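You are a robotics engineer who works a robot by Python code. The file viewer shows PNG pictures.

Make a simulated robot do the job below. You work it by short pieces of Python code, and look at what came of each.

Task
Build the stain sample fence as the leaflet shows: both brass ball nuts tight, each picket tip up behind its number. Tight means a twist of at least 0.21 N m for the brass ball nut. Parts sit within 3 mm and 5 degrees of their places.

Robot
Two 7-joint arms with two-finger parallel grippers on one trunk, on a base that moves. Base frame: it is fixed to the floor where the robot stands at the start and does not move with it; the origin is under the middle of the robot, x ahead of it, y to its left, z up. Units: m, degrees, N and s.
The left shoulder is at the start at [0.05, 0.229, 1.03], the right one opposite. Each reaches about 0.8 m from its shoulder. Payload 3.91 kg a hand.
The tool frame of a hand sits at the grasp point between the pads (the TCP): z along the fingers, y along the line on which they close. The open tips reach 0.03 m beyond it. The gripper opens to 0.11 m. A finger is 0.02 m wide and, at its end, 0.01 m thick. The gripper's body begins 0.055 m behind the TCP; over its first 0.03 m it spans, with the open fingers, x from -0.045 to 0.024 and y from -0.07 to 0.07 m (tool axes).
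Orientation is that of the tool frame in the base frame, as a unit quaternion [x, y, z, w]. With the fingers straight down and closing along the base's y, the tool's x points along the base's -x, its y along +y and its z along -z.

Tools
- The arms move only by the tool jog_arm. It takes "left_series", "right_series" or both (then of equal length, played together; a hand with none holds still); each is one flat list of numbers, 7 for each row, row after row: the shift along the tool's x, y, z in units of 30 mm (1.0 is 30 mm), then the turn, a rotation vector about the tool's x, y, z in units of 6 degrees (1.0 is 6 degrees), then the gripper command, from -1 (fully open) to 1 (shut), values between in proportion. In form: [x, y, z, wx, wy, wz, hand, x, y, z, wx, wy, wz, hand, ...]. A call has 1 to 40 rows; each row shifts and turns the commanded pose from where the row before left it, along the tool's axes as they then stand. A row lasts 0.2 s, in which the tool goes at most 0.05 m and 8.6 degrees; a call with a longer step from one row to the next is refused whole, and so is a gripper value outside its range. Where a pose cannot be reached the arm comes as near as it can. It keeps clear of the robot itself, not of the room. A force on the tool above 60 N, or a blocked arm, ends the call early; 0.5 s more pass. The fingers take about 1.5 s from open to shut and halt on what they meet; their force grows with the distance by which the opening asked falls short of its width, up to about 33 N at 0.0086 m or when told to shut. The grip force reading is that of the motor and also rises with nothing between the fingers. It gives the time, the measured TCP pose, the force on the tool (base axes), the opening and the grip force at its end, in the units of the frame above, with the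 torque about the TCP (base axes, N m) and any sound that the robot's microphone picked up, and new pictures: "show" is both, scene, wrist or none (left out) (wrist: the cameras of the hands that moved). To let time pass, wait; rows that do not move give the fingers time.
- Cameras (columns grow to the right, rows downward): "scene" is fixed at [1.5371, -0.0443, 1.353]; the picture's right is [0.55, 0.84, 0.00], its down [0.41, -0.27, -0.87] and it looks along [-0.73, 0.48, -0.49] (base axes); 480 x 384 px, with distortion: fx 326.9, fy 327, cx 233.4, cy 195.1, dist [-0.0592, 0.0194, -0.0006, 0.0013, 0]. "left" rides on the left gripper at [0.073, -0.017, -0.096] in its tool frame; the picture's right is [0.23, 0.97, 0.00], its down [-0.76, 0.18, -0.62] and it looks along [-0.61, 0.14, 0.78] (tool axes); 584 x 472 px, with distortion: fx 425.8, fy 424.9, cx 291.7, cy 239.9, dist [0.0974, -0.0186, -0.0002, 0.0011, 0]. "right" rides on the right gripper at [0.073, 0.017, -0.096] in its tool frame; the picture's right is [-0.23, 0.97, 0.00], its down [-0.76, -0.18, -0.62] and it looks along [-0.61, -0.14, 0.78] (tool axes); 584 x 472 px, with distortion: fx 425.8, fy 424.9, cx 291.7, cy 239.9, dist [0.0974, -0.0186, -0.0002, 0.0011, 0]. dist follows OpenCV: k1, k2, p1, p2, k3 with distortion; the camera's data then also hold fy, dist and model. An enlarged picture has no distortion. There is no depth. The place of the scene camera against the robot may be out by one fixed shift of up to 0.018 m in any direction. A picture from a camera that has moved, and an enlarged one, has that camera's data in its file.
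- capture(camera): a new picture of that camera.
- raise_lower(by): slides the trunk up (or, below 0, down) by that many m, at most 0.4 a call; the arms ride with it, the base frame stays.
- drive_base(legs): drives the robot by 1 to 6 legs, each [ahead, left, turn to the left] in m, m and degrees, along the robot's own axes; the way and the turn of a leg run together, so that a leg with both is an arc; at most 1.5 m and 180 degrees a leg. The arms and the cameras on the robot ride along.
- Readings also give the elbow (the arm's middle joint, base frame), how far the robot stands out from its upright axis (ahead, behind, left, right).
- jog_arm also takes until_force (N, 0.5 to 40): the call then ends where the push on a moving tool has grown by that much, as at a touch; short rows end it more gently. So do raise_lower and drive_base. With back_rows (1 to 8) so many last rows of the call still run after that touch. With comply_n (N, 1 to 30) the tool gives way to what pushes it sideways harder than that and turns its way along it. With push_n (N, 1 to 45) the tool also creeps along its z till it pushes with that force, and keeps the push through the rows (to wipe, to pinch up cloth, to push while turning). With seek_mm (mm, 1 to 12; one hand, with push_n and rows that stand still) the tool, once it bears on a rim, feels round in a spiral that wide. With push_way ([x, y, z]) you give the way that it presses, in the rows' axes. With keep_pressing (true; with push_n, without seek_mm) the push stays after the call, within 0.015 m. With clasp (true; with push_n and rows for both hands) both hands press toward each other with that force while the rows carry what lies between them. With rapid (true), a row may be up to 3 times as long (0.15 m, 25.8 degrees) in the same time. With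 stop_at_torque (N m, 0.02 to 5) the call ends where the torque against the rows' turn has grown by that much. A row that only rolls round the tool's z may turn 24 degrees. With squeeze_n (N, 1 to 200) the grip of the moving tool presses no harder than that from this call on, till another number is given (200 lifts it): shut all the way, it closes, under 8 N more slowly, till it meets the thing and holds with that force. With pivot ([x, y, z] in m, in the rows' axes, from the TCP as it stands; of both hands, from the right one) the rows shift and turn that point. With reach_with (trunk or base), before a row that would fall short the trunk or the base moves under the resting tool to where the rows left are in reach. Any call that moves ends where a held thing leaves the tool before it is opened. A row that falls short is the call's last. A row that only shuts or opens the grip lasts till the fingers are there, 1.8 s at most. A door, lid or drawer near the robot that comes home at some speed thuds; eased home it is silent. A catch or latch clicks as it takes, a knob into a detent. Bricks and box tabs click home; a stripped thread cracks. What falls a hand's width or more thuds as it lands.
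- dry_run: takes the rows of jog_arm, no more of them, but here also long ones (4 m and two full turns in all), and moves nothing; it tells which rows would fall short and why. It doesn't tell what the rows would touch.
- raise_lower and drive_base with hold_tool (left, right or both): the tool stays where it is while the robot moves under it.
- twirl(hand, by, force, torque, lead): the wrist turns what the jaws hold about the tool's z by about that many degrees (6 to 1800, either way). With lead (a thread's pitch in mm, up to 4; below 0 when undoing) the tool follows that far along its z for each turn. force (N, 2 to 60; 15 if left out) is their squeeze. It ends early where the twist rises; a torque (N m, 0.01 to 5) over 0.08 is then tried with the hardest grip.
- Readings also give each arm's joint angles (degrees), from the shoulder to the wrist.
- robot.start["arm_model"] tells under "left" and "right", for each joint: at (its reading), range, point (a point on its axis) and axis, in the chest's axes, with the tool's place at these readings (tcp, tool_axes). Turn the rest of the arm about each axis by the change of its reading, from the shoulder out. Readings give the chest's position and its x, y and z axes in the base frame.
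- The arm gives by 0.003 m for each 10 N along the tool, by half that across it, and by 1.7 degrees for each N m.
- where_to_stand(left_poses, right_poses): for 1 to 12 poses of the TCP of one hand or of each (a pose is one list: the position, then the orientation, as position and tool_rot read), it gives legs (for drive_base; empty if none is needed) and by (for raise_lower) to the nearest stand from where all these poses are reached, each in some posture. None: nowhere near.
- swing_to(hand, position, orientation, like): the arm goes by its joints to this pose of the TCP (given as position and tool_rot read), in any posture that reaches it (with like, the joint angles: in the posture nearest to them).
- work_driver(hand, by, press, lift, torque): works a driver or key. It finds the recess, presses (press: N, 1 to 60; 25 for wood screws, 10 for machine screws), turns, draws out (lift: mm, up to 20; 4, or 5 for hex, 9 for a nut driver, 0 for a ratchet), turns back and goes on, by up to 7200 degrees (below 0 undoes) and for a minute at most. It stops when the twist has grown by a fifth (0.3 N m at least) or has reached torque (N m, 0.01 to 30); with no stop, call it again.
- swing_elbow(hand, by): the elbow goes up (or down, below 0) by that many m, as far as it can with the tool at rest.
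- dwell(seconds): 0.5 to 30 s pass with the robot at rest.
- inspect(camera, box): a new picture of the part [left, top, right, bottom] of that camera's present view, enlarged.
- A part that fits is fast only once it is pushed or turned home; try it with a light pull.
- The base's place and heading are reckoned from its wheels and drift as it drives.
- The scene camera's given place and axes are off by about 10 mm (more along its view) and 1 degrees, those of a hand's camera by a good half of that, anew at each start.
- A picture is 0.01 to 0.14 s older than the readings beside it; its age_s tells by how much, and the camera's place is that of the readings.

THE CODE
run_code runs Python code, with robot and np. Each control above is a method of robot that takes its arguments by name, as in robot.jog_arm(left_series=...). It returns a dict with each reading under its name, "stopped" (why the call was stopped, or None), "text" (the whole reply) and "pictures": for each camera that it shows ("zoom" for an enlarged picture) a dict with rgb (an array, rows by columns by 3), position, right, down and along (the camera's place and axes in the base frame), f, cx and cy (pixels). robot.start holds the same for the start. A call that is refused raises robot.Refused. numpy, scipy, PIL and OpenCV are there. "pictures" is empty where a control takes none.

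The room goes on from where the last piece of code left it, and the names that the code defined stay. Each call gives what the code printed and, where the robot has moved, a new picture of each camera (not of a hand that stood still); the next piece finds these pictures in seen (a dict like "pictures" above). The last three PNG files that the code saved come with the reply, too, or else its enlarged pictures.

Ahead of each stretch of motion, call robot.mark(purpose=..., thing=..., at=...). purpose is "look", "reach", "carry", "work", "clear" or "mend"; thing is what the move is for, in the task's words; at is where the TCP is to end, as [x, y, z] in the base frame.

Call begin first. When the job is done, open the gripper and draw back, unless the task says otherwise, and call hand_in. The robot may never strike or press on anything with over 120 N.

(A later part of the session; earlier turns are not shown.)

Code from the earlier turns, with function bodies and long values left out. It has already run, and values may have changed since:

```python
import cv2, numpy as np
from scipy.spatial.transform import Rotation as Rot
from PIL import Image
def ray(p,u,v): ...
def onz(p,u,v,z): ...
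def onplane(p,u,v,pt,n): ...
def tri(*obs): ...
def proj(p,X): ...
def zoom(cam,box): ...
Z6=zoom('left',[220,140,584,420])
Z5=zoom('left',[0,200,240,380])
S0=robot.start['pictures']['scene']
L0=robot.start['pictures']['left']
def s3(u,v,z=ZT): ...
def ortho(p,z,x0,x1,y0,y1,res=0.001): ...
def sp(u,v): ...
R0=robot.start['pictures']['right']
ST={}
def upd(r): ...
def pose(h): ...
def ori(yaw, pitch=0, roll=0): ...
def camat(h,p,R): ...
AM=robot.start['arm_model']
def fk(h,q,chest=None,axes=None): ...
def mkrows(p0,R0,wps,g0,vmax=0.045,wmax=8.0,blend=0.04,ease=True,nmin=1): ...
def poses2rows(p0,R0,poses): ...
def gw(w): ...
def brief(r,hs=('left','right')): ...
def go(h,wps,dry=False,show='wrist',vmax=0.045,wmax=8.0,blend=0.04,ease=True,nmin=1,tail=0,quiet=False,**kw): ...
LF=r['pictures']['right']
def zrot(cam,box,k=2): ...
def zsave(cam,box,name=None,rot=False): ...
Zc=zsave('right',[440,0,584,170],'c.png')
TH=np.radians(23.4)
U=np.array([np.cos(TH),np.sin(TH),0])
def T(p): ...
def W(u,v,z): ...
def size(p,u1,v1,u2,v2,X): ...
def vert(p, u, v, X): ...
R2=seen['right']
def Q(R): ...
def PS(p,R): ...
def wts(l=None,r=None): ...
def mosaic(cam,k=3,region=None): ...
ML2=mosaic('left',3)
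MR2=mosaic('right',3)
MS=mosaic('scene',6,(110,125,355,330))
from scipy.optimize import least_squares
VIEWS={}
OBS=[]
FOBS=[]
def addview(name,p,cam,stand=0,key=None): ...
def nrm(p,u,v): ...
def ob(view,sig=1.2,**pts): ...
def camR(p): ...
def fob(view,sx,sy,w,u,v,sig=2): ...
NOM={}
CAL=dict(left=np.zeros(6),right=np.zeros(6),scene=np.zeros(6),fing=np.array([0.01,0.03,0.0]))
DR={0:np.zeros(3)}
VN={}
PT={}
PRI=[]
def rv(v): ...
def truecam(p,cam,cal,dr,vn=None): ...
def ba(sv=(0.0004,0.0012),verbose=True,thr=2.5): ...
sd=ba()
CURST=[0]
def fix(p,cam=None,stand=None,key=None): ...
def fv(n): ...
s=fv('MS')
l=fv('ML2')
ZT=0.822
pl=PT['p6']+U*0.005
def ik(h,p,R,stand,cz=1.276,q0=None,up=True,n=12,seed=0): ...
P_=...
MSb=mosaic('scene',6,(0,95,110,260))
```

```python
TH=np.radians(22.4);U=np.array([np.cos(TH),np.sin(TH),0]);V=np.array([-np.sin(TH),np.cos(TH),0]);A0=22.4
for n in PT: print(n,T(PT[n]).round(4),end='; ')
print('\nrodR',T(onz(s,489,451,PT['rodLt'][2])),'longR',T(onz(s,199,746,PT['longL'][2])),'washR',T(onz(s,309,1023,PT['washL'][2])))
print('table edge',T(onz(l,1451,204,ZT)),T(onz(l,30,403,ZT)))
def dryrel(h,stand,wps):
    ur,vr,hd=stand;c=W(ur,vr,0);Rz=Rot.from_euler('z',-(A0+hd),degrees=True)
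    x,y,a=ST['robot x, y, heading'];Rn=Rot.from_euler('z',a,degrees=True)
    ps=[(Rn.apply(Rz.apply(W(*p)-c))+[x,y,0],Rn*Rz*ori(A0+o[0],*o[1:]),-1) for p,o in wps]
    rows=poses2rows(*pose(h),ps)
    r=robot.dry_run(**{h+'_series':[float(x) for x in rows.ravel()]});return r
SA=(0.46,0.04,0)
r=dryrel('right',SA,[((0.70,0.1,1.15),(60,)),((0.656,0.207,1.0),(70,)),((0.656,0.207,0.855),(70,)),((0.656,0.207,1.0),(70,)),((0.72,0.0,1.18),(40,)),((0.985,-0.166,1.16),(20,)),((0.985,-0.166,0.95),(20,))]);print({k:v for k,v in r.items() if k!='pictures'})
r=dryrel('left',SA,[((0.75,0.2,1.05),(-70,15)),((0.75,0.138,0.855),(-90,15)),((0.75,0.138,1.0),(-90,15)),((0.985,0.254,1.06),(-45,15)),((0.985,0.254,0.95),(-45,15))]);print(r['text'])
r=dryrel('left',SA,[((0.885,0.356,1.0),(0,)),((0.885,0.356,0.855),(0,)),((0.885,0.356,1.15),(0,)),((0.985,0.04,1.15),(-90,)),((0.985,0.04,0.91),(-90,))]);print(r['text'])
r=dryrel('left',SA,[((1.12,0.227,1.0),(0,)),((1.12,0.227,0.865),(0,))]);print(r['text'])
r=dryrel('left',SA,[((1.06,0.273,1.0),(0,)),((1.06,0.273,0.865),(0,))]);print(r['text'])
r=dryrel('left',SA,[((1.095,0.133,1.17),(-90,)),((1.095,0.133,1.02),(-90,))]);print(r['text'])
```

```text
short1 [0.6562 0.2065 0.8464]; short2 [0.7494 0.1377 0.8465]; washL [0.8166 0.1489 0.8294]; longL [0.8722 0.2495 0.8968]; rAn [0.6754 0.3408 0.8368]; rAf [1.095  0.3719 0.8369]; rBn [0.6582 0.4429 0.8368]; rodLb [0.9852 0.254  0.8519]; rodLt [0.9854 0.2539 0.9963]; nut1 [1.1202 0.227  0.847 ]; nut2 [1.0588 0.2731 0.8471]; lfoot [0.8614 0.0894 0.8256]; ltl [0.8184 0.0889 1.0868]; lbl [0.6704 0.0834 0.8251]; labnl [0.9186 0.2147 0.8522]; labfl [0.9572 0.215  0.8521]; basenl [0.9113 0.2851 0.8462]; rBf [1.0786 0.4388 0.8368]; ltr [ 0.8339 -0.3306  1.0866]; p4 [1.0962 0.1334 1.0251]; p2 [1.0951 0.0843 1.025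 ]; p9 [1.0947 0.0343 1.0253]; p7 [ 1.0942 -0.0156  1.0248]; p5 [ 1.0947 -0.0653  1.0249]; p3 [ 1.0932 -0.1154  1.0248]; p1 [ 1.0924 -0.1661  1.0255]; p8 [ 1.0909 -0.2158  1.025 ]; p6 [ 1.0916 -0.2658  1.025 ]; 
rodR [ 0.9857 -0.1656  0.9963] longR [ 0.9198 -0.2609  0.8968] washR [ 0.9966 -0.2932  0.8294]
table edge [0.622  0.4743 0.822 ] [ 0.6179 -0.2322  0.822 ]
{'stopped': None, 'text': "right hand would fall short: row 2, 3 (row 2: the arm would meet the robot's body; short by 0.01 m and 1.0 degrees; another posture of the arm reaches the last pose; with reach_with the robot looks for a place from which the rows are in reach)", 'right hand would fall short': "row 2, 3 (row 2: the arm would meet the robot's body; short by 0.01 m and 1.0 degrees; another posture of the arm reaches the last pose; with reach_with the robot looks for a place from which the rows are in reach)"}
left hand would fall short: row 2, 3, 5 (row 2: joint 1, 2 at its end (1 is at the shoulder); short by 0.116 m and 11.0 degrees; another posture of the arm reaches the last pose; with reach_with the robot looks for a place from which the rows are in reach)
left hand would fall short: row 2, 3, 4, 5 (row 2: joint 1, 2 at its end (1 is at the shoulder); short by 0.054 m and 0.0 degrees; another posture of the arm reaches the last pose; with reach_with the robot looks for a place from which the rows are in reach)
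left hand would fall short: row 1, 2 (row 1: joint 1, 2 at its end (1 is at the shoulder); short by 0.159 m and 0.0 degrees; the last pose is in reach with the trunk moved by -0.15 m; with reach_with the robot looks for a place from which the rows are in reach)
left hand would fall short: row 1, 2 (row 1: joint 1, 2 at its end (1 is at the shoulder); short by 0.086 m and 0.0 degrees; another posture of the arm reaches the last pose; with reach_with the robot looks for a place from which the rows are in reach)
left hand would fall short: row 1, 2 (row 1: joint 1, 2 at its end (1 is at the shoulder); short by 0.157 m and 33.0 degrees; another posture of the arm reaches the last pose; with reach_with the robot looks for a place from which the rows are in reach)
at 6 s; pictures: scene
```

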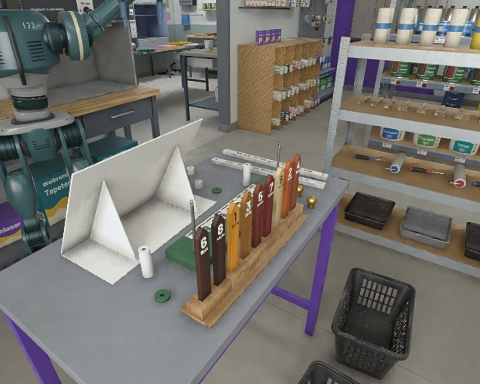

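```python
def O(yaw,pitch=0,roll=0): return ori(A0+yaw,pitch,roll)
def ik1(h,p,R,stand,q0,cz=1.276,ew=2.0):
    ur,vr,hd=stand;c=W(ur,vr,cz);Ax=rv([0,0,TH+np.radians(hd)]);rg=np.array(AM[h]['range']);Rm=R.as_matrix()
    def f(q):
        P,TR=fk(h,q,c,Ax);return np.concatenate([(P[-1]-p)*1000,Rot.from_matrix(TR@Rm.T).as_rotvec()*200,[(P[3][2]-1.6)*ew],(q-q0)*0.003])
    s_=least_squares(f,np.clip(q0,rg[:,0]+3.1,rg[:,1]-3.1),bounds=(rg[:,0]+3,rg[:,1]-3),max_nfev=80)
    return np.linalg.norm(s_.fun[:6]),s_.x,fk(h,s_.x,c,Ax)[0]
def study(h,stand,items,q0,ew=2.0,cz=1.276):
    q=np.array(q0,float)
    for n,p,o in items:
        e,q,P=ik1(h,W(*p),O(*o),stand,q,cz,ew);print(f'{n:10s} err {e:5.1f} q',q.round(0),'el',T(P[3]).round(3),'wr',T(P[5]).round(3))
    return q
S1=(0.37,0.04,0);SA=(0.47,0.04,0)
for q0 in([90,30,60,90,-70,80,0],[90,30,60,90,110,-80,0],[90,30,-60,90,-70,80,0]):
    print('start',q0)
    q=study('left',S1,[('hover',(0.75,0.2,1.08),(-60,15)),('short2',(0.75,0.138,0.855),(-90,15))],q0)
    q=study('left',SA,[('rodL',(0.985,0.254,0.95),(-60,15)),('rail',(0.885,0.356,0.855),(0,)),('railp',(0.985,0.044,0.91),(-90,)),('railp+',(0.985,0.044,0.91),(90,)),('railp',(0.985,0.044,1.05),(0,))],q)
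print('right')
q=study('right',S1,[('hover',(0.66,0.1,1.1),(50,)),('short1',(0.656,0.207,0.855),(50,))],ST['right_joint angles'])
q=study('right',SA,[('rodR',(0.985,-0.166,0.95),(60,)),('watch',(0.95,-0.3,1.2),(90,25)),('longR',(0.92,-0.261,0.905),(135,15)),('longR',(0.92,-0.261,0.905),(170,15)),('washR',(0.997,-0.293,0.855),(90,))],q)
```

```text
start [90, 30, 60, 90, -70, 80, 0]
hover      err  95.0 q [131. -20. 144. 122.  82.  71.  38.] el [0.654 0.174 1.457] wr [0.734 0.369 1.243]
short2     err 108.9 q [ 84. -20. 144.  77.  91.  68.  27.] el [0.712 0.174 1.228] wr [0.825 0.304 0.982]
rodL       err  20.1 q [104. -20. 144.  84.  83.  55.  61.] el [0.81  0.174 1.334] wr [0.975 0.32  1.129]
rail       err   0.0 q [ 95. -18. 144.  95.  90.  37. 105.] el [0.819 0.185 1.284] wr [0.885 0.356 1.045]
railp      err  64.4 q [ 72. -20. 144.   5.  39.  79. 106.] el [0.797 0.174 1.171] wr [1.065 0.075 1.081]
railp+     err 221.6 q [ 84. -20. 144.  70. 116.  61. 169.] el [0.812 0.174 1.231] wr [0.96  0.284 0.994]
railp      err 122.1 q [ 93. -20. 144.  21.  53.  91. 169.] el [0.816 0.174 1.274] wr [1.107 0.125 1.216]
start [90, 30, 60, 90, 110, -80, 0]
hover      err   0.1 q [ 96.  57. -99. 127.  87. -70.  11.] el [0.606 0.517 1.292] wr [0.725 0.243 1.264]
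short2     err   0.0 q [  89.   26. -136.  102.   80.  -30.  -10.] el [0.705 0.391 1.255] wr [0.75  0.187 1.039]
rodL       err   0.0 q [ 106.   33. -144.   89.  118.  -33.  -26.] el [0.78  0.429 1.334] wr [0.96  0.297 1.134]
rail       err   0.0 q [  95.   46. -144.   95.   89.  -39.   48.] el [0.744 0.484 1.278] wr [0.885 0.356 1.045]
railp      err   0.0 q [  80.    4. -110.   61.   91.  -67.  -31.] el [0.825 0.27  1.216] wr [0.985 0.044 1.1  ]
railp+     err   0.0 q [  96.   -8. -144.   61.  130.  -48.  141.] el [0.825 0.214 1.29 ] wr [0.985 0.044 1.1  ]
railp      err   0.0 q [ 117.   -7. -144.   72.  144.  -55.   46.] el [0.801 0.22  1.399] wr [0.985 0.044 1.24 ]
start [90, 30, -60, 90, -70, 80, 0]
hover      err   0.0 q [ 116.   52. -122.  127.  -87.   57. -169.] el [0.608 0.504 1.355] wr [0.725 0.243 1.264]
short2     err  15.4 q [  93.   21. -144.  105. -115.   24. -169.] el [0.715 0.368 1.275] wr [0.732 0.184 1.038]
rodL       err  38.8 q [ 107.   35. -144.   99.  -96.   29. -169.] el [0.775 0.435 1.336] wr [0.919 0.275 1.126]
rail       err   0.0 q [  95.   46. -144.   95.  -91.   39. -132.] el [0.744 0.484 1.278] wr [0.885 0.356 1.045]
railp      err  69.0 q [ 101.   -4. -144.   85.  -93.   34. -169.] el [0.826 0.233 1.318] wr [0.903 0.056 1.088]
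railp+     err   0.0 q [  96.   -8. -144.   61.  -50.   48.  -39.] el [0.825 0.214 1.29 ] wr [0.985 0.044 1.1  ]
railp      err   0.0 q [ 113.   -2. -136.   72.  -48.   59. -128.] el [0.811 0.243 1.383] wr [0.985 0.044 1.24 ]
right
hover      err   0.0 q [ 123.   -2. -113.  112.  -64.   59. -131.] el [ 0.683 -0.161  1.438] wr [0.66 0.1  1.29]
short1     err   0.0 q [  69.  -20. -116.   73. -104.   67. -130.] el [ 0.684 -0.066  1.168] wr [0.656 0.207 1.045]
rodR       err  44.5 q [ 105.   27. -140.   95.  -90.   46. -169.] el [ 0.796 -0.319  1.335] wr [ 0.938 -0.146  1.134]
watch      err 185.8 q [ 143.   60. -144.  127. -106.   49. -169.] el [ 0.631 -0.452  1.398] wr [ 0.823 -0.237  1.314]
longR      err 174.2 q [  84.   45. -144.   74. -161.  -30. -169.] el [ 0.745 -0.399  1.234] wr [ 0.907 -0.351  0.985]
longR      err 214.2 q [  61.   23. -144.    5. -161.  -99. -169.] el [ 0.767 -0.299  1.123] wr [ 1.008 -0.413  0.985]
washR      err 145.0 q [  58.   24. -144.    5. -161.  -65. -137.] el [ 0.754 -0.306  1.108] wr [ 0.984 -0.427  0.957]
at 6 s; pictures: none, as the robot has not moved
```

```python
def segdist(a,b,c,d,n=25):
    A=np.linspace(a,b,n)[:,None];C=np.linspace(c,d,60)[None];return np.linalg.norm(A-C,axis=2).min()
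def leafclear(P):
    tl,tr=PT['ltl'],PT['ltr'];bl=PT['lbl'];br=bl+(tr-tl)
    G=np.array([bl+a*(br-bl)+b*(tl-bl) for a in np.linspace(0,1,60) for b in np.linspace(0,1,40)])
    def d(a,b): return np.linalg.norm(np.linspace(a,b,20)[:,None]-G[None],axis=2).min()
    return d(P[3],P[5]),d(P[5],P[5]+(P[7]-P[5])*0.7)
def study(h,stand,items,q0,ew=2.0,cz=1.276):
    q=np.array(q0,float)
    for n,p,o in items:
        e,q,P=ik1(h,W(*p),O(*o),stand,q,cz,ew);print(f'{n:8s} err {e:4.1f} q',q.round(0),'el',T(P[3]).round(3),'wr',T(P[5]).round(3),'clr',np.round(leafclear(P),3))
    return q
q=study('right',S1,[('hover',(0.63,0.15,1.05),(50,)),('short1',(0.656,0.207,0.855),(50,)),('short1',(0.656,0.207,0.855),(80,)),('short1',(0.656,0.207,0.855),(70,15))],[110,10,-100,100,100,-70,20])
q=study('right',SA,[('rodR',(0.985,-0.166,0.95),(60,)),('watch',(0.95,-0.3,1.2),(90,25)),('longR',(0.92,-0.261,0.905),(135,15)),('longR',(0.92,-0.261,0.905),(170,15)),('washR',(0.997,-0.293,0.855),(90,))],q)
print('pickets right arm')
SP=(0.41,0.11,35)
q=study('right',SP,[('p6',(1.092,-0.266,1.02),(90,)),('p6',(1.092,-0.266,1.18),(90,)),('p4',(1.096,0.133,1.02),(90,)),('s1',(0.985,0.19,1.04),(90,)),('s1',(0.985,0.19,1.18),(90,)),('s9',(0.985,-0.11,1.04),(90,))],q)
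print('left arm')
SP=(0.41,-0.21,-35)
q=study('left',SP,[('p6',(1.092,-0.266,1.02),(-90,)),('p6',(1.092,-0.266,1.18),(-90,)),('p4',(1.096,0.133,1.02),(-90,)),('s1',(0.985,0.19,1.04),(-90,)),('s1',(0.985,0.19,1.18),(-90,)),('s9',(0.985,-0.11,1.04),(-90,)),('nutR',(0.985,-0.166,1.02),(-60,))],[96,20,-110,70,90,-60,0])
SB=(0.41,0.04,-35)
for cz in(1.276,1.22): q=study('left',SB,[('nut1',(1.12,0.227,0.868),(-20,)),('nut2',(1.059,0.273,0.868),(-20,)),('nutL',(0.985,0.254,1.02),(-20,)),('nutR',(0.985,-0.166,1.02),(-60,))],[96,20,-110,70,90,-60,0],cz=cz)
```

```text
hover    err  0.0 q [ 126.  -19. -119.  106.  122.  -46.   51.] el [ 0.658 -0.074  1.439] wr [0.63 0.15 1.24] clr [0.25  0.185]
short1   err  0.0 q [  69.  -20. -116.   72.   76.  -67.   50.] el [ 0.684 -0.066  1.168] wr [0.656 0.207 1.045] clr [0.135 0.134]
short1   err  0.0 q [  69.  -20. -116.   72.   76.  -67.   20.] el [ 0.684 -0.066  1.168] wr [0.656 0.207 1.045] clr [0.135 0.134]
short1   err  0.0 q [  82.  -20. -130.   85.   70.  -42.   50.] el [ 0.701 -0.069  1.223] wr [0.639 0.161 1.039] clr [0.142 0.123]
rodR     err  0.0 q [ 105.   23. -144.   82.  117.  -47.  -19.] el [ 0.803 -0.302  1.337] wr [ 0.985 -0.166  1.14 ] clr [0.151 0.157]
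watch    err  0.0 q [ 135.   58. -138.   84.  137.  -79.  -78.] el [ 0.657 -0.444  1.39 ] wr [ 0.95  -0.38   1.372] clr [0.3   0.202]
longR    err  0.0 q [  99.   42. -144.   82.  127.  -50. -118.] el [ 0.759 -0.386  1.298] wr [ 0.955 -0.296  1.089] clr [0.09 0.12]
longR    err  0.0 q [  99.   37. -144.   80.  123.  -56. -146.] el [ 0.775 -0.365  1.298] wr [ 0.968 -0.269  1.089] clr [0.101 0.132]
washR    err  0.0 q [  89.   32. -144.   63.  121.  -43.  -72.] el [ 0.79  -0.342  1.257] wr [ 0.997 -0.293  1.045] clr [0.088 0.17 ]
pickets right arm
p6       err  0.0 q [ 121.   82. -144.   56.  107.  -73.  -86.] el [ 0.802 -0.268  1.29 ] wr [ 1.092 -0.266  1.21 ] clr [0.188 0.26 ]
p6       err  0.0 q [ 149.   80. -144.   54.   94.  -99.  -85.] el [ 0.795 -0.27   1.323] wr [ 1.092 -0.266  1.37 ] clr [0.239 0.301]
p4       err  0.0 q [  98.   41. -122.   60.  110.  -71.  -42.] el [ 0.891 -0.068  1.301] wr [1.096 0.133 1.21 ] clr [0.223 0.281]
s1       err  0.0 q [ 116.   35. -141.   87.  117.  -59.  -21.] el [ 0.876 -0.048  1.378] wr [0.985 0.19  1.23 ] clr [0.232 0.195]
s1       err  0.0 q [ 134.   33. -143.   85.  130.  -72.  -27.] el [ 0.84  -0.062  1.448] wr [0.985 0.19  1.37 ] clr [0.332 0.246]
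s9       err  0.0 q [ 103.   94. -110.  103.   87.  -83.  -45.] el [ 0.759 -0.304  1.269] wr [ 0.985 -0.11   1.23 ] clr [0.167 0.159]
left arm
p6       err  0.0 q [ 103.   33. -136.   56.  123.  -66.  -43.] el [ 0.889 -0.075  1.322] wr [ 1.092 -0.266  1.21 ] clr [0.236 0.26 ]
p6       err  0.0 q [ 122.   29. -144.   54.  134.  -80.  -47.] el [ 0.863 -0.075  1.407] wr [ 1.092 -0.266  1.37 ] clr [0.322 0.301]
p4       err  0.0 q [ 121.   80. -144.   59.  107.  -72.  -81.] el [0.809 0.16  1.295] wr [1.096 0.133 1.21 ] clr [0.208 0.281]
s1       err  0.0 q [ 54. 109. -76.  87. 103. -70. -78.] el [0.703 0.23  1.327] wr [0.985 0.19  1.23 ] clr [0.222 0.195]
s1       err  0.0 q [ 17. 128. -48.  84. 131. -72. -89.] el [0.695 0.18  1.45 ] wr [0.985 0.19  1.37 ] clr [0.332 0.246]
s9       err  0.0 q [-38. 136.  -0. 103. 127. -44. -42.] el [0.83  0.04  1.439] wr [ 0.985 -0.11   1.23 ] clr [0.214 0.16 ]
nutR     err  0.0 q [-47. 144.   6. 100. 132. -40.  -8.] el [ 0.848 -0.017  1.433] wr [ 0.985 -0.166  1.21 ] clr [0.2   0.157]
nut1     err  0.0 q [  82.   52. -136.   44.  130.  -52.   -5.] el [0.88  0.276 1.232] wr [1.12  0.227 1.058] clr [0.236 0.333]
nut2     err  0.0 q [  93.   66. -144.   68.  117.  -44.    5.] el [0.855 0.347 1.266] wr [1.059 0.273 1.058] clr [0.271 0.304]
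nutL     err  0.0 q [  93.   93. -105.  103.   87.  -78.   26.] el [0.765 0.45  1.271] wr [0.985 0.254 1.21 ] clr [0.265 0.235]
nutR     err  0.0 q [ 102.   15. -132.   60.  122.  -65.    8.] el [0.866 0.083 1.328] wr [ 0.985 -0.166  1.21 ] clr [0.199 0.157]
nut1     err  0.0 q [  95.   56. -141.   54.  125.  -55.    0.] el [0.876 0.299 1.219] wr [1.12  0.227 1.058] clr [0.244 0.333]
nut2     err  0.0 q [ 105.   72. -144.   75.  108.  -54.   10.] el [0.837 0.377 1.232] wr [1.059 0.273 1.058] clr [0.275 0.304]
nutL     err  0.0 q [ 92.  94. -94. 104.  89. -88.  25.] el [0.76  0.454 1.219] wr [0.985 0.254 1.21 ] clr [0.265 0.235]
nutR     err  0.0 q [ 105.   19. -124.   62.  117.  -73.   10.] el [0.869 0.1   1.289] wr [ 0.985 -0.166  1.21 ] clr [0.193 0.157]
at 6 s; pictures: none, as the robot has not moved
```

```python
def arcleg(stand):
    ur,vr,hd=stand;x,y,a=ST['robot x, y, heading'];d=W(ur,vr,0)[:2]-[x,y];th=np.radians(A0+hd-a)
    ang=-(np.radians(a)+th/2);k=1/np.sinc(th/2/np.pi)
    return [float(k*(np.cos(ang)*d[0]-np.sin(ang)*d[1])),float(k*(np.sin(ang)*d[0]+np.cos(ang)*d[1])),float(np.degrees(th))]
leg=arcleg(S1);print(leg)
robot.mark(purpose='reach',thing='short spacers (drive up to the table)',at=[float(x) for x in W(0.73,0.42,1.34)])
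r=upd(robot.drive_base(legs=[leg]));print(r['text'])
x,y,a=ST['robot x, y, heading'];print(T([x,y,0]))
CURST[0]=1
```

```text
[0.36096545961317344, 0.11327716120642857, 22.299999999999997]
time: 8.5
left_position: [0.5152, 0.667, 1.3419]
left_tool_rot: [-0.195, 0.981, 0.0, 0.0]
left_wrist_force: [0.7, 0.0, -1.5]
left_moment: [-0.08, -0.01, 0.02]
left_width: 0.11
left_finger_force: 0.1
left_joint angles: [-5.9, 124.0, 28.5, 97.9, 127.4, -102.9, 22.9]
left_elbow: [0.2251, 0.6527, 1.4502]
right_position: [0.6991, 0.2205, 1.3937]
right_tool_rot: [-0.473, 0.812, 0.174, 0.296]
right_wrist_force: [0.0, -0.2, 0.0]
right_moment: [0.0, 0.0, -0.05]
right_width: 0.1099
right_finger_force: 0.0
right_joint angles: [115.7, 44.6, -60.3, 119.1, -76.8, 91.0, -135.0]
right_elbow: [0.7288, -0.128, 1.3854]
trunk travel left (down, up): [-0.495, 0.008]
robot x, y, heading: [0.3305, 0.1774, 22.6]
stands out: [0.422, 0.295, 0.553, 0.503]
chest position: [0.3286, 0.1768, 1.2752]
chest axes: [[0.9251, 0.3796, -0.0004], [-0.3796, 0.9251, -0.0002], [0.0003, 0.0004, 1.0]]
[0.3732 0.0381 0.    ]
at 9 s; pictures: scene, right, left
```

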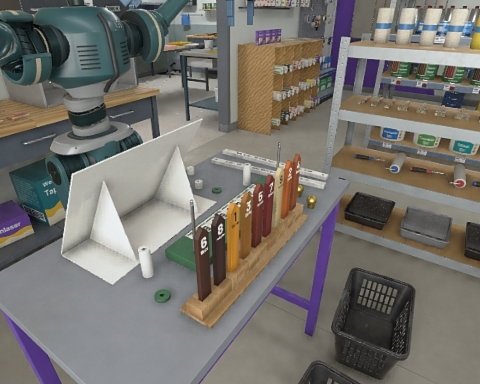

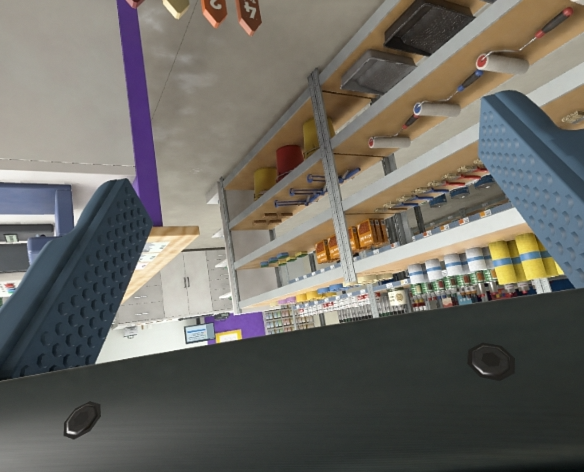

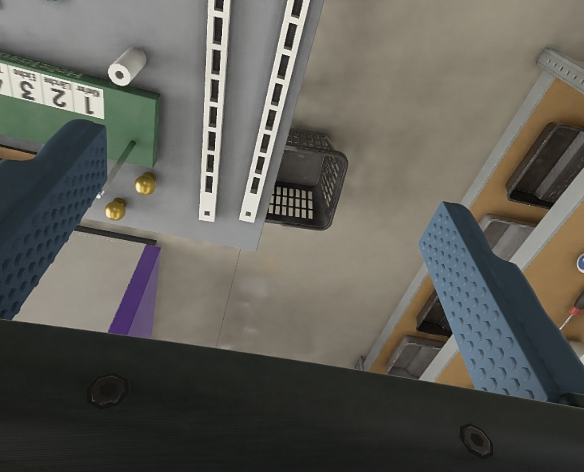

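```python
ML3=mosaic('left',4,(0,0,340,260));MR3=mosaic('right',4,(120,0,300,100));MSc=mosaic('scene',6,(0,0,260,200))
Image.fromarray(ML3['rgb']).save('a.png');Image.fromarray(MR3['rgb']).save('b.png');Image.fromarray(MSc['rgb']).save('c.png')
for m in (ML3,MR3):
    f=fix(m)
    print({n:proj(f,PT[n])[0].round().tolist() for n in PT if (proj(f,PT[n])[0]>0).all() and (proj(f,PT[n])[0]<m['rgb'].shape[1::-1]).all()})
```

```text
{'longL': [501.0, 315.0], 'rAf': [835.0, 856.0], 'rodLb': [548.0, 580.0], 'rodLt': [415.0, 792.0], 'nut1': [477.0, 850.0], 'nut2': [596.0, 750.0], 'lfoot': [60.0, 90.0], 'labnl': [435.0, 382.0], 'labfl': [438.0, 486.0], 'basenl': [649.0, 404.0], 'rBf': [996.0, 856.0]}
{'p4': [530.0, 153.0], 'p2': [396.0, 124.0], 'p9': [247.0, 94.0], 'p7': [84.0, 58.0]}
at 9 s; pictures: a.png, b.png, c.png
```

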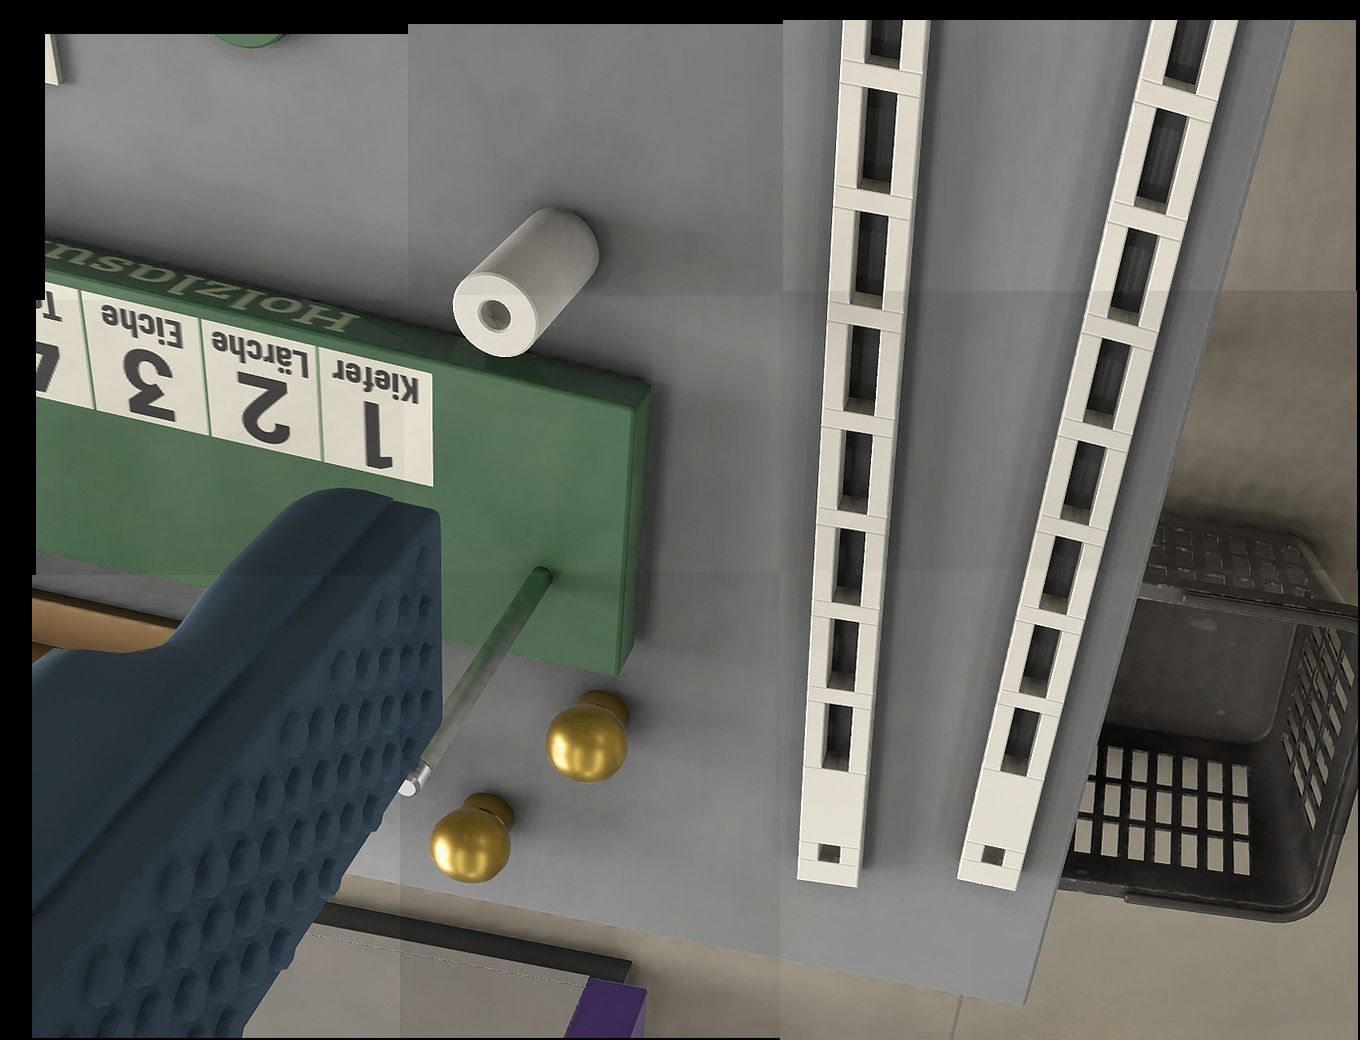

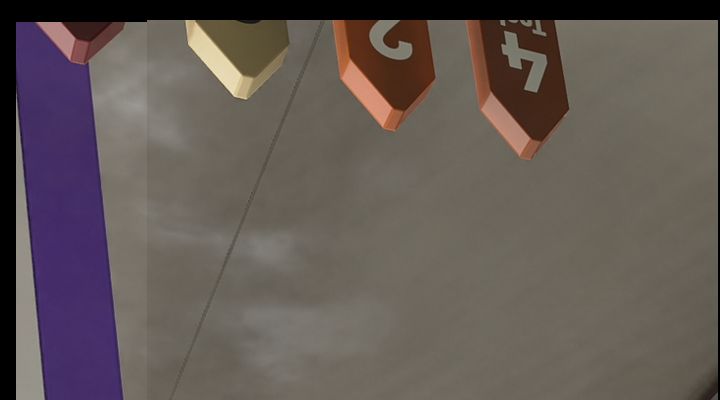

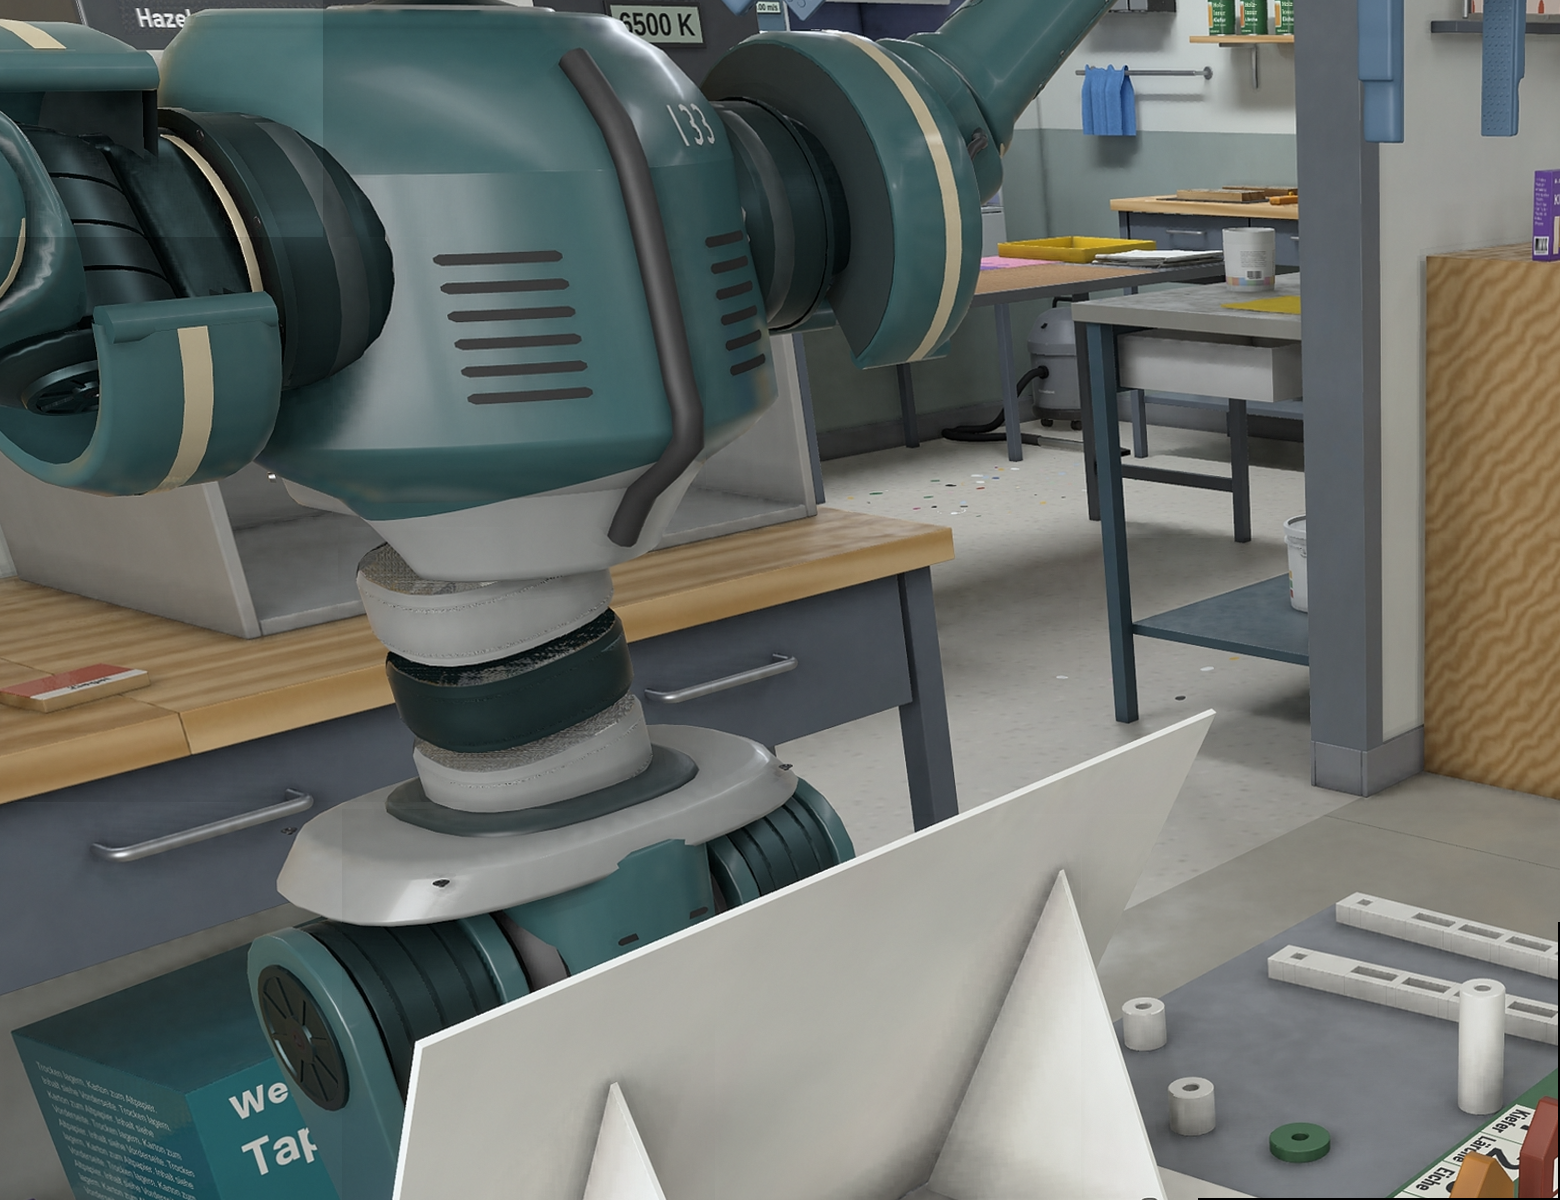

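```python
addview('ML3',ML3,'left',1,'l3');addview('MR3',MR3,'right',1,'r3')
ob('ML3',longL=(493.5,315),rAf=(829.5,853),rBf=(992.5,856),rodLb=(542,574),rodLt=(408,788),nut1=(470,845),nut2=(586.5,742),lfoot=(61,85),labnl=(433,374),labfl=(433,486))
ob('MR3',sig=1.5,p4=(527,151),p2=(391,122),p9=(243,91),p7=(79,55))
FOBS[:]=[f for f in FOBS if f[5]<4/1277]
sd=ba()
for n in PT: print(n,T(PT[n]).round(4),(sd[n]*1000).round(1))
s=fix(MSc);c0=np.array(ST['chest position']);Ax=np.array(ST['chest axes'])
def rob(p): return Ax@(p-np.array([c0[0],c0[1],0]))
for n,uv in dict(handle=(700,440),handle_top=(640,150),pelvis=(668,845),pelvis_low=(670,925)).items(): print(n,rob(onplane(s,*uv,c0,Ax[1])))
for y in(-0.16,-0.18,-0.2): print('hipcap',rob(onplane(s,303,1037,c0+y*Ax[1],Ax[1])),rob(onplane(s,385,1040,c0+y*Ax[1],Ax[1])),rob(onplane(s,405,1150,c0+y*Ax[1],Ax[1])))
for y in(0.08,0.1,0.12,0.14): print('screw',rob(onplane(s,441,883,c0-y*Ax[1],Ax[1])),rob(onplane(s,786,767,c0+y*Ax[1],Ax[1])))
```

```text
rms 0.6515689944640929 finger [ 0.1 -0.1  0.1 -0.3 -0.3  0.3 -0.1  0.3  0.3 -1.  -0.   0.5]
  big MR2 labnl [ 0.9025 -3.3239]
  big LF ltr [-0.3372  2.908 ]
left [ 2.8 -2.3 -0.6] [ 0.17  0.71 -0.6 ] sd [0.5 1.4 2. ] [0.14 0.17 0.1 ]
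right [-2.4  2.2  5. ] [-0.8  -0.07  0.39] sd [0.4 1.3 1.9] [0.14 0.15 0.09]
scene [-5.1 -5.3 10.8] [-0.46  0.74  0.47] sd [4.  2.9 4.5] [0.12 0.17 0.13]
fing [0.0094 0.0282 0.0002] drift {0: array([0., 0., 0.]), 1: array([-0.6,  1.1,  5.6])}
short1 [0.6551 0.2057 0.8475] [1.6 1.2 2.1]
short2 [0.748  0.1369 0.8476] [1.8 1.3 2.1]
washL [0.8149 0.148  0.8308] [2.1 1.5 2.3]
longL [0.8708 0.2476 0.8986] [2.1 1.6 2.2]
rAn [0.6742 0.3396 0.8382] [1.8 1.5 2.3]
rAf [1.0922 0.3702 0.8383] [2.8 2.2 2.4]
rBn [0.6571 0.4413 0.8382] [1.7 1.8 2.3]
rodLb [0.9823 0.2523 0.8533] [2.4 1.8 2.4]
rodLt [0.9828 0.2525 0.9976] [2.3 1.7 2.1]
nut1 [1.1172 0.2252 0.8488] [2.8 2.1 2.4]
nut2 [1.0546 0.2704 0.849 ] [2.7 2.  2.4]
lfoot [0.8595 0.0892 0.8266] [2.2 1.7 2.3]
ltl [0.817  0.0883 1.0875] [1.8 1.3 1.9]
lbl [0.6693 0.0828 0.8261] [1.6 1.3 2.1]
labnl [0.9153 0.2137 0.8534] [2.3 1.7 2.3]
labfl [0.9561 0.2137 0.8534] [2.4 1.8 2.3]
basenl [0.9093 0.2837 0.8478] [2.4 2.  2.5]
rBf [1.0764 0.4378 0.8383] [2.8 2.2 2.4]
ltr [ 0.8325 -0.3304  1.0873] [2.7 1.8 2. ]
p4 [1.0931 0.1325 1.0262] [2.7 2.  2.2]
p2 [1.0923 0.083  1.0263] [2.7 2.  2.2]
p9 [1.0918 0.0335 1.0265] [2.7 1.9 2.2]
p7 [ 1.0914 -0.0163  1.0261] [2.7 1.9 2.2]
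p5 [ 1.0918 -0.0659  1.026 ] [2.9 2.  2.2]
p3 [ 1.0904 -0.1158  1.026 ] [3.  2.  2.3]
p1 [ 1.0896 -0.1664  1.0267] [3.  2.  2.3]
p8 [ 1.0881 -0.2159  1.0263] [3.1 2.  2.3]
p6 [ 1.0887 -0.2657  1.0262] [3.2 2.1 2.2]
handle [ 0.1696 -0.0003  1.1898]
handle_top [ 0.1613 -0.0003  1.3166]
pelvis [ 0.0809 -0.0003  0.962 ]
pelvis_low [ 0.068  -0.0003  0.9099]
hipcap [-0.0649 -0.1602  0.8655] [ 0.0256 -0.1602  0.8878] [ 0.0134 -0.1602  0.8155]
hipcap [-0.0211 -0.1802  0.8852] [ 0.0658 -0.1802  0.9065] [ 0.054  -0.1802  0.8371]
hipcap [ 0.0227 -0.2002  0.9048] [ 0.106  -0.2002  0.9253] [ 0.0947 -0.2002  0.8588]
screw [-0.023  -0.0802  0.9424] [0.0944 0.0797 0.9888]
screw [ 0.0133 -0.1002  0.9567] [0.0692 0.0997 0.979 ]
screw [ 0.0496 -0.1202  0.9709] [0.044  0.1197 0.9691]
screw [ 0.0858 -0.1402  0.9851] [0.0188 0.1397 0.9592]
at 9 s; pictures: none, as the robot has not moved
```

```python
def Wd(p):
    # true world point -> reckoned base frame of the present stand
    d=DR[CURST[0]];c=np.array([0.9,0.39,0]);return rv([0,0,-d[2]])@(np.array(p)-c-[d[0],d[1],0])+c
def dW(p):
    d=DR[CURST[0]];c=np.array([0.9,0.39,0]);return rv([0,0,d[2]])@(np.array(p)-c)+c+[d[0],d[1],0]
def Od(R): return Rot.from_euler('z',-DR[CURST[0]][2])*R
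def stand_now():
    x,y,a=ST['robot x, y, heading'];t=T(np.array(ST['chest position']));return (t[0],t[1],a-A0)
def simswing(h,q1,n=8):
    q0=np.array(ST[h+'_joint angles'])
    for a in np.linspace(0,1,n+1):
        P,TR=fk(h,q0+a*(np.array(q1)-q0));print(round(a,2),'tcp',T(P[7]).round(3),'wr',T(P[5]).round(3),'el',T(P[3]).round(3),np.round(leafclear(P),3))
for z in(1.0,1.08): wts(l=[PS(W(1.13,0.27,z),O(0))],r=[PS(W(1.13,-0.19,z),O(0))])
e,qR,P=ik1('right',W(0.645,0.185,0.97),O(60,10),stand_now(),np.array([100,-10,-115,95,100,-55,50.]),ew=0.5);print(e,qR)
simswing('right',qR)
c=fix(camat('right',W(0.645,0.185,0.97),O(60,10)),'right');print({n:proj(c,PT[n])[0].round().tolist() for n in('short1','short2','washL','longL','rAn','rBn','rodLb')})
```

```text
legs: None; by: None
legs: None; by: None
0.00023209998579634363 [ 104.3378  -18.963  -121.5286  100.4773   88.2282  -46.9518   59.7077]
0.0 tcp [ 0.732 -0.062  1.393] wr [ 0.635 -0.138  1.539] el [ 0.626 -0.396  1.385] [0.368 0.37 ]
0.12 tcp [0.672 0.03  1.357] wr [ 0.666 -0.085  1.508] el [ 0.654 -0.361  1.389] [0.352 0.349]
0.25 tcp [0.615 0.1   1.353] wr [ 0.686 -0.033  1.468] el [ 0.678 -0.323  1.389] [0.339 0.35 ]
0.38 tcp [0.593 0.163 1.36 ] wr [0.696 0.016 1.421] el [ 0.696 -0.283  1.386] [0.327 0.349]
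0.5 tcp [0.608 0.226 1.343] wr [0.696 0.06  1.37 ] el [ 0.709 -0.241  1.38 ] [0.308 0.308]
0.62 tcp [0.641 0.277 1.279] wr [0.687 0.096 1.315] el [ 0.716 -0.198  1.371] [0.262 0.262]
0.75 tcp [0.666 0.293 1.174] wr [0.671 0.124 1.26 ] el [ 0.717 -0.155  1.361] [0.229 0.225]
0.88 tcp [0.668 0.26  1.058] wr [0.651 0.144 1.207] el [ 0.713 -0.114  1.349] [0.21  0.196]
1.0 tcp [0.646 0.184 0.969] wr [0.629 0.155 1.156] el [ 0.702 -0.074  1.336] [0.204 0.152]
{'short1': [294.0, 75.0], 'short2': [65.0, 101.0], 'washL': [39.0, 166.0], 'longL': [116.0, 348.0], 'rAn': [401.0, 214.0], 'rBn': [487.0, 264.0], 'rodLb': [65.0, 348.0]}
at 9 s; pictures: scene
```

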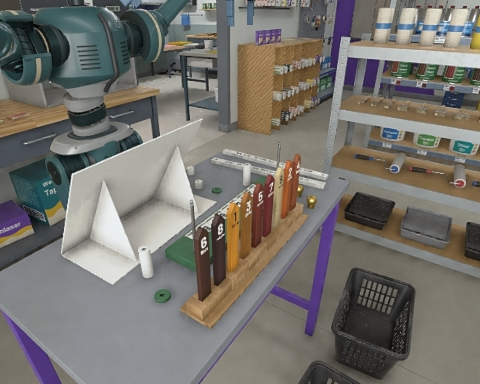

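```python
def L(p): return [float(x) for x in p]
def swing(h,p,R,like):
    r=upd(robot.swing_to(hand=h,position=L(Wd(p)),orientation=Q(Od(R)),like=L(like)));brief(r,(h,));return r
robot.mark(purpose='reach',thing='short spacer',at=L(Wd(PT['short1'])))
r=swing('right',W(0.645,0.187,0.965),O(60,10),qR)
print(r['text'])
MR4=mosaic('right',3);Image.fromarray(MR4['rgb']).save('a.png')
def pred(m,cam=None):
    f=fix(m,cam);out={}
    for n in PT:
        if (PT[n]-f['position'])@f['along']<=0: continue
        q=proj(f,PT[n])[0]
        if (q>0).all() and (q<m['rgb'].shape[1::-1]).all(): out[n]=tuple(q.round().astype(int).tolist())
    print(out)
pred(MR4)
MSd=mosaic('scene',6,(90,20,290,200));Image.fromarray(MSd['rgb']).save('b.png')
```

```text
t 13.3 stopped: None
  right p [0.5254, 0.4199, 0.9645] q [-0.654, 0.751, 0.056, 0.065] F [0.1, 0.5, 0.6] M [-0.04, 0.02, -0.03] w 0.1099 gf 0.1 
    J [101.7, -18.4, -120.1, 99.2, 86.8, -49.7, 58.9] el [0.6801, 0.196, 1.3209]
time: 13.3
left_position: [0.5141, 0.6676, 1.3422]
left_tool_rot: [-0.195, 0.981, 0.0, 0.0]
left_wrist_force: [-0.2, -0.1, 0.4]
left_moment: [0.0, 0.0, 0.04]
left_width: 0.11
left_finger_force: 0.0
left_joint angles: [-5.9, 124.3, 28.7, 97.4, 127.6, -103.2, 22.7]
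left_elbow: [0.2276, 0.6549, 1.4533]
right_position: [0.5254, 0.4199, 0.9645]
right_tool_rot: [-0.654, 0.751, 0.056, 0.065]
right_wrist_force: [0.1, 0.5, 0.6]
right_moment: [-0.04, 0.02, -0.03]
right_width: 0.1099
right_finger_force: 0.1
right_joint angles: [101.7, -18.4, -120.1, 99.2, 86.8, -49.7, 58.9]
right_elbow: [0.6801, 0.196, 1.3209]
trunk travel left (down, up): [-0.495, 0.008]
robot x, y, heading: [0.3307, 0.1776, 22.6]
stands out: [0.405, 0.295, 0.551, 0.295]
chest position: [0.3275, 0.1772, 1.2713]
chest axes: [[0.9251, 0.3797, 0.0], [-0.3797, 0.9251, 0.0], [0.0, 0.0, 1.0]]
{'short1': (884, 224), 'short2': (203, 313), 'washL': (129, 506), 'longL': (352, 1048), 'rAn': (1209, 644), 'rBn': (1461, 795), 'rodLb': (209, 1042), 'nut2': (165, 1120), 'labnl': (185, 909), 'labfl': (118, 967), 'basenl': (434, 973)}
at 13 s; pictures: scene, right, a.png, b.png
```

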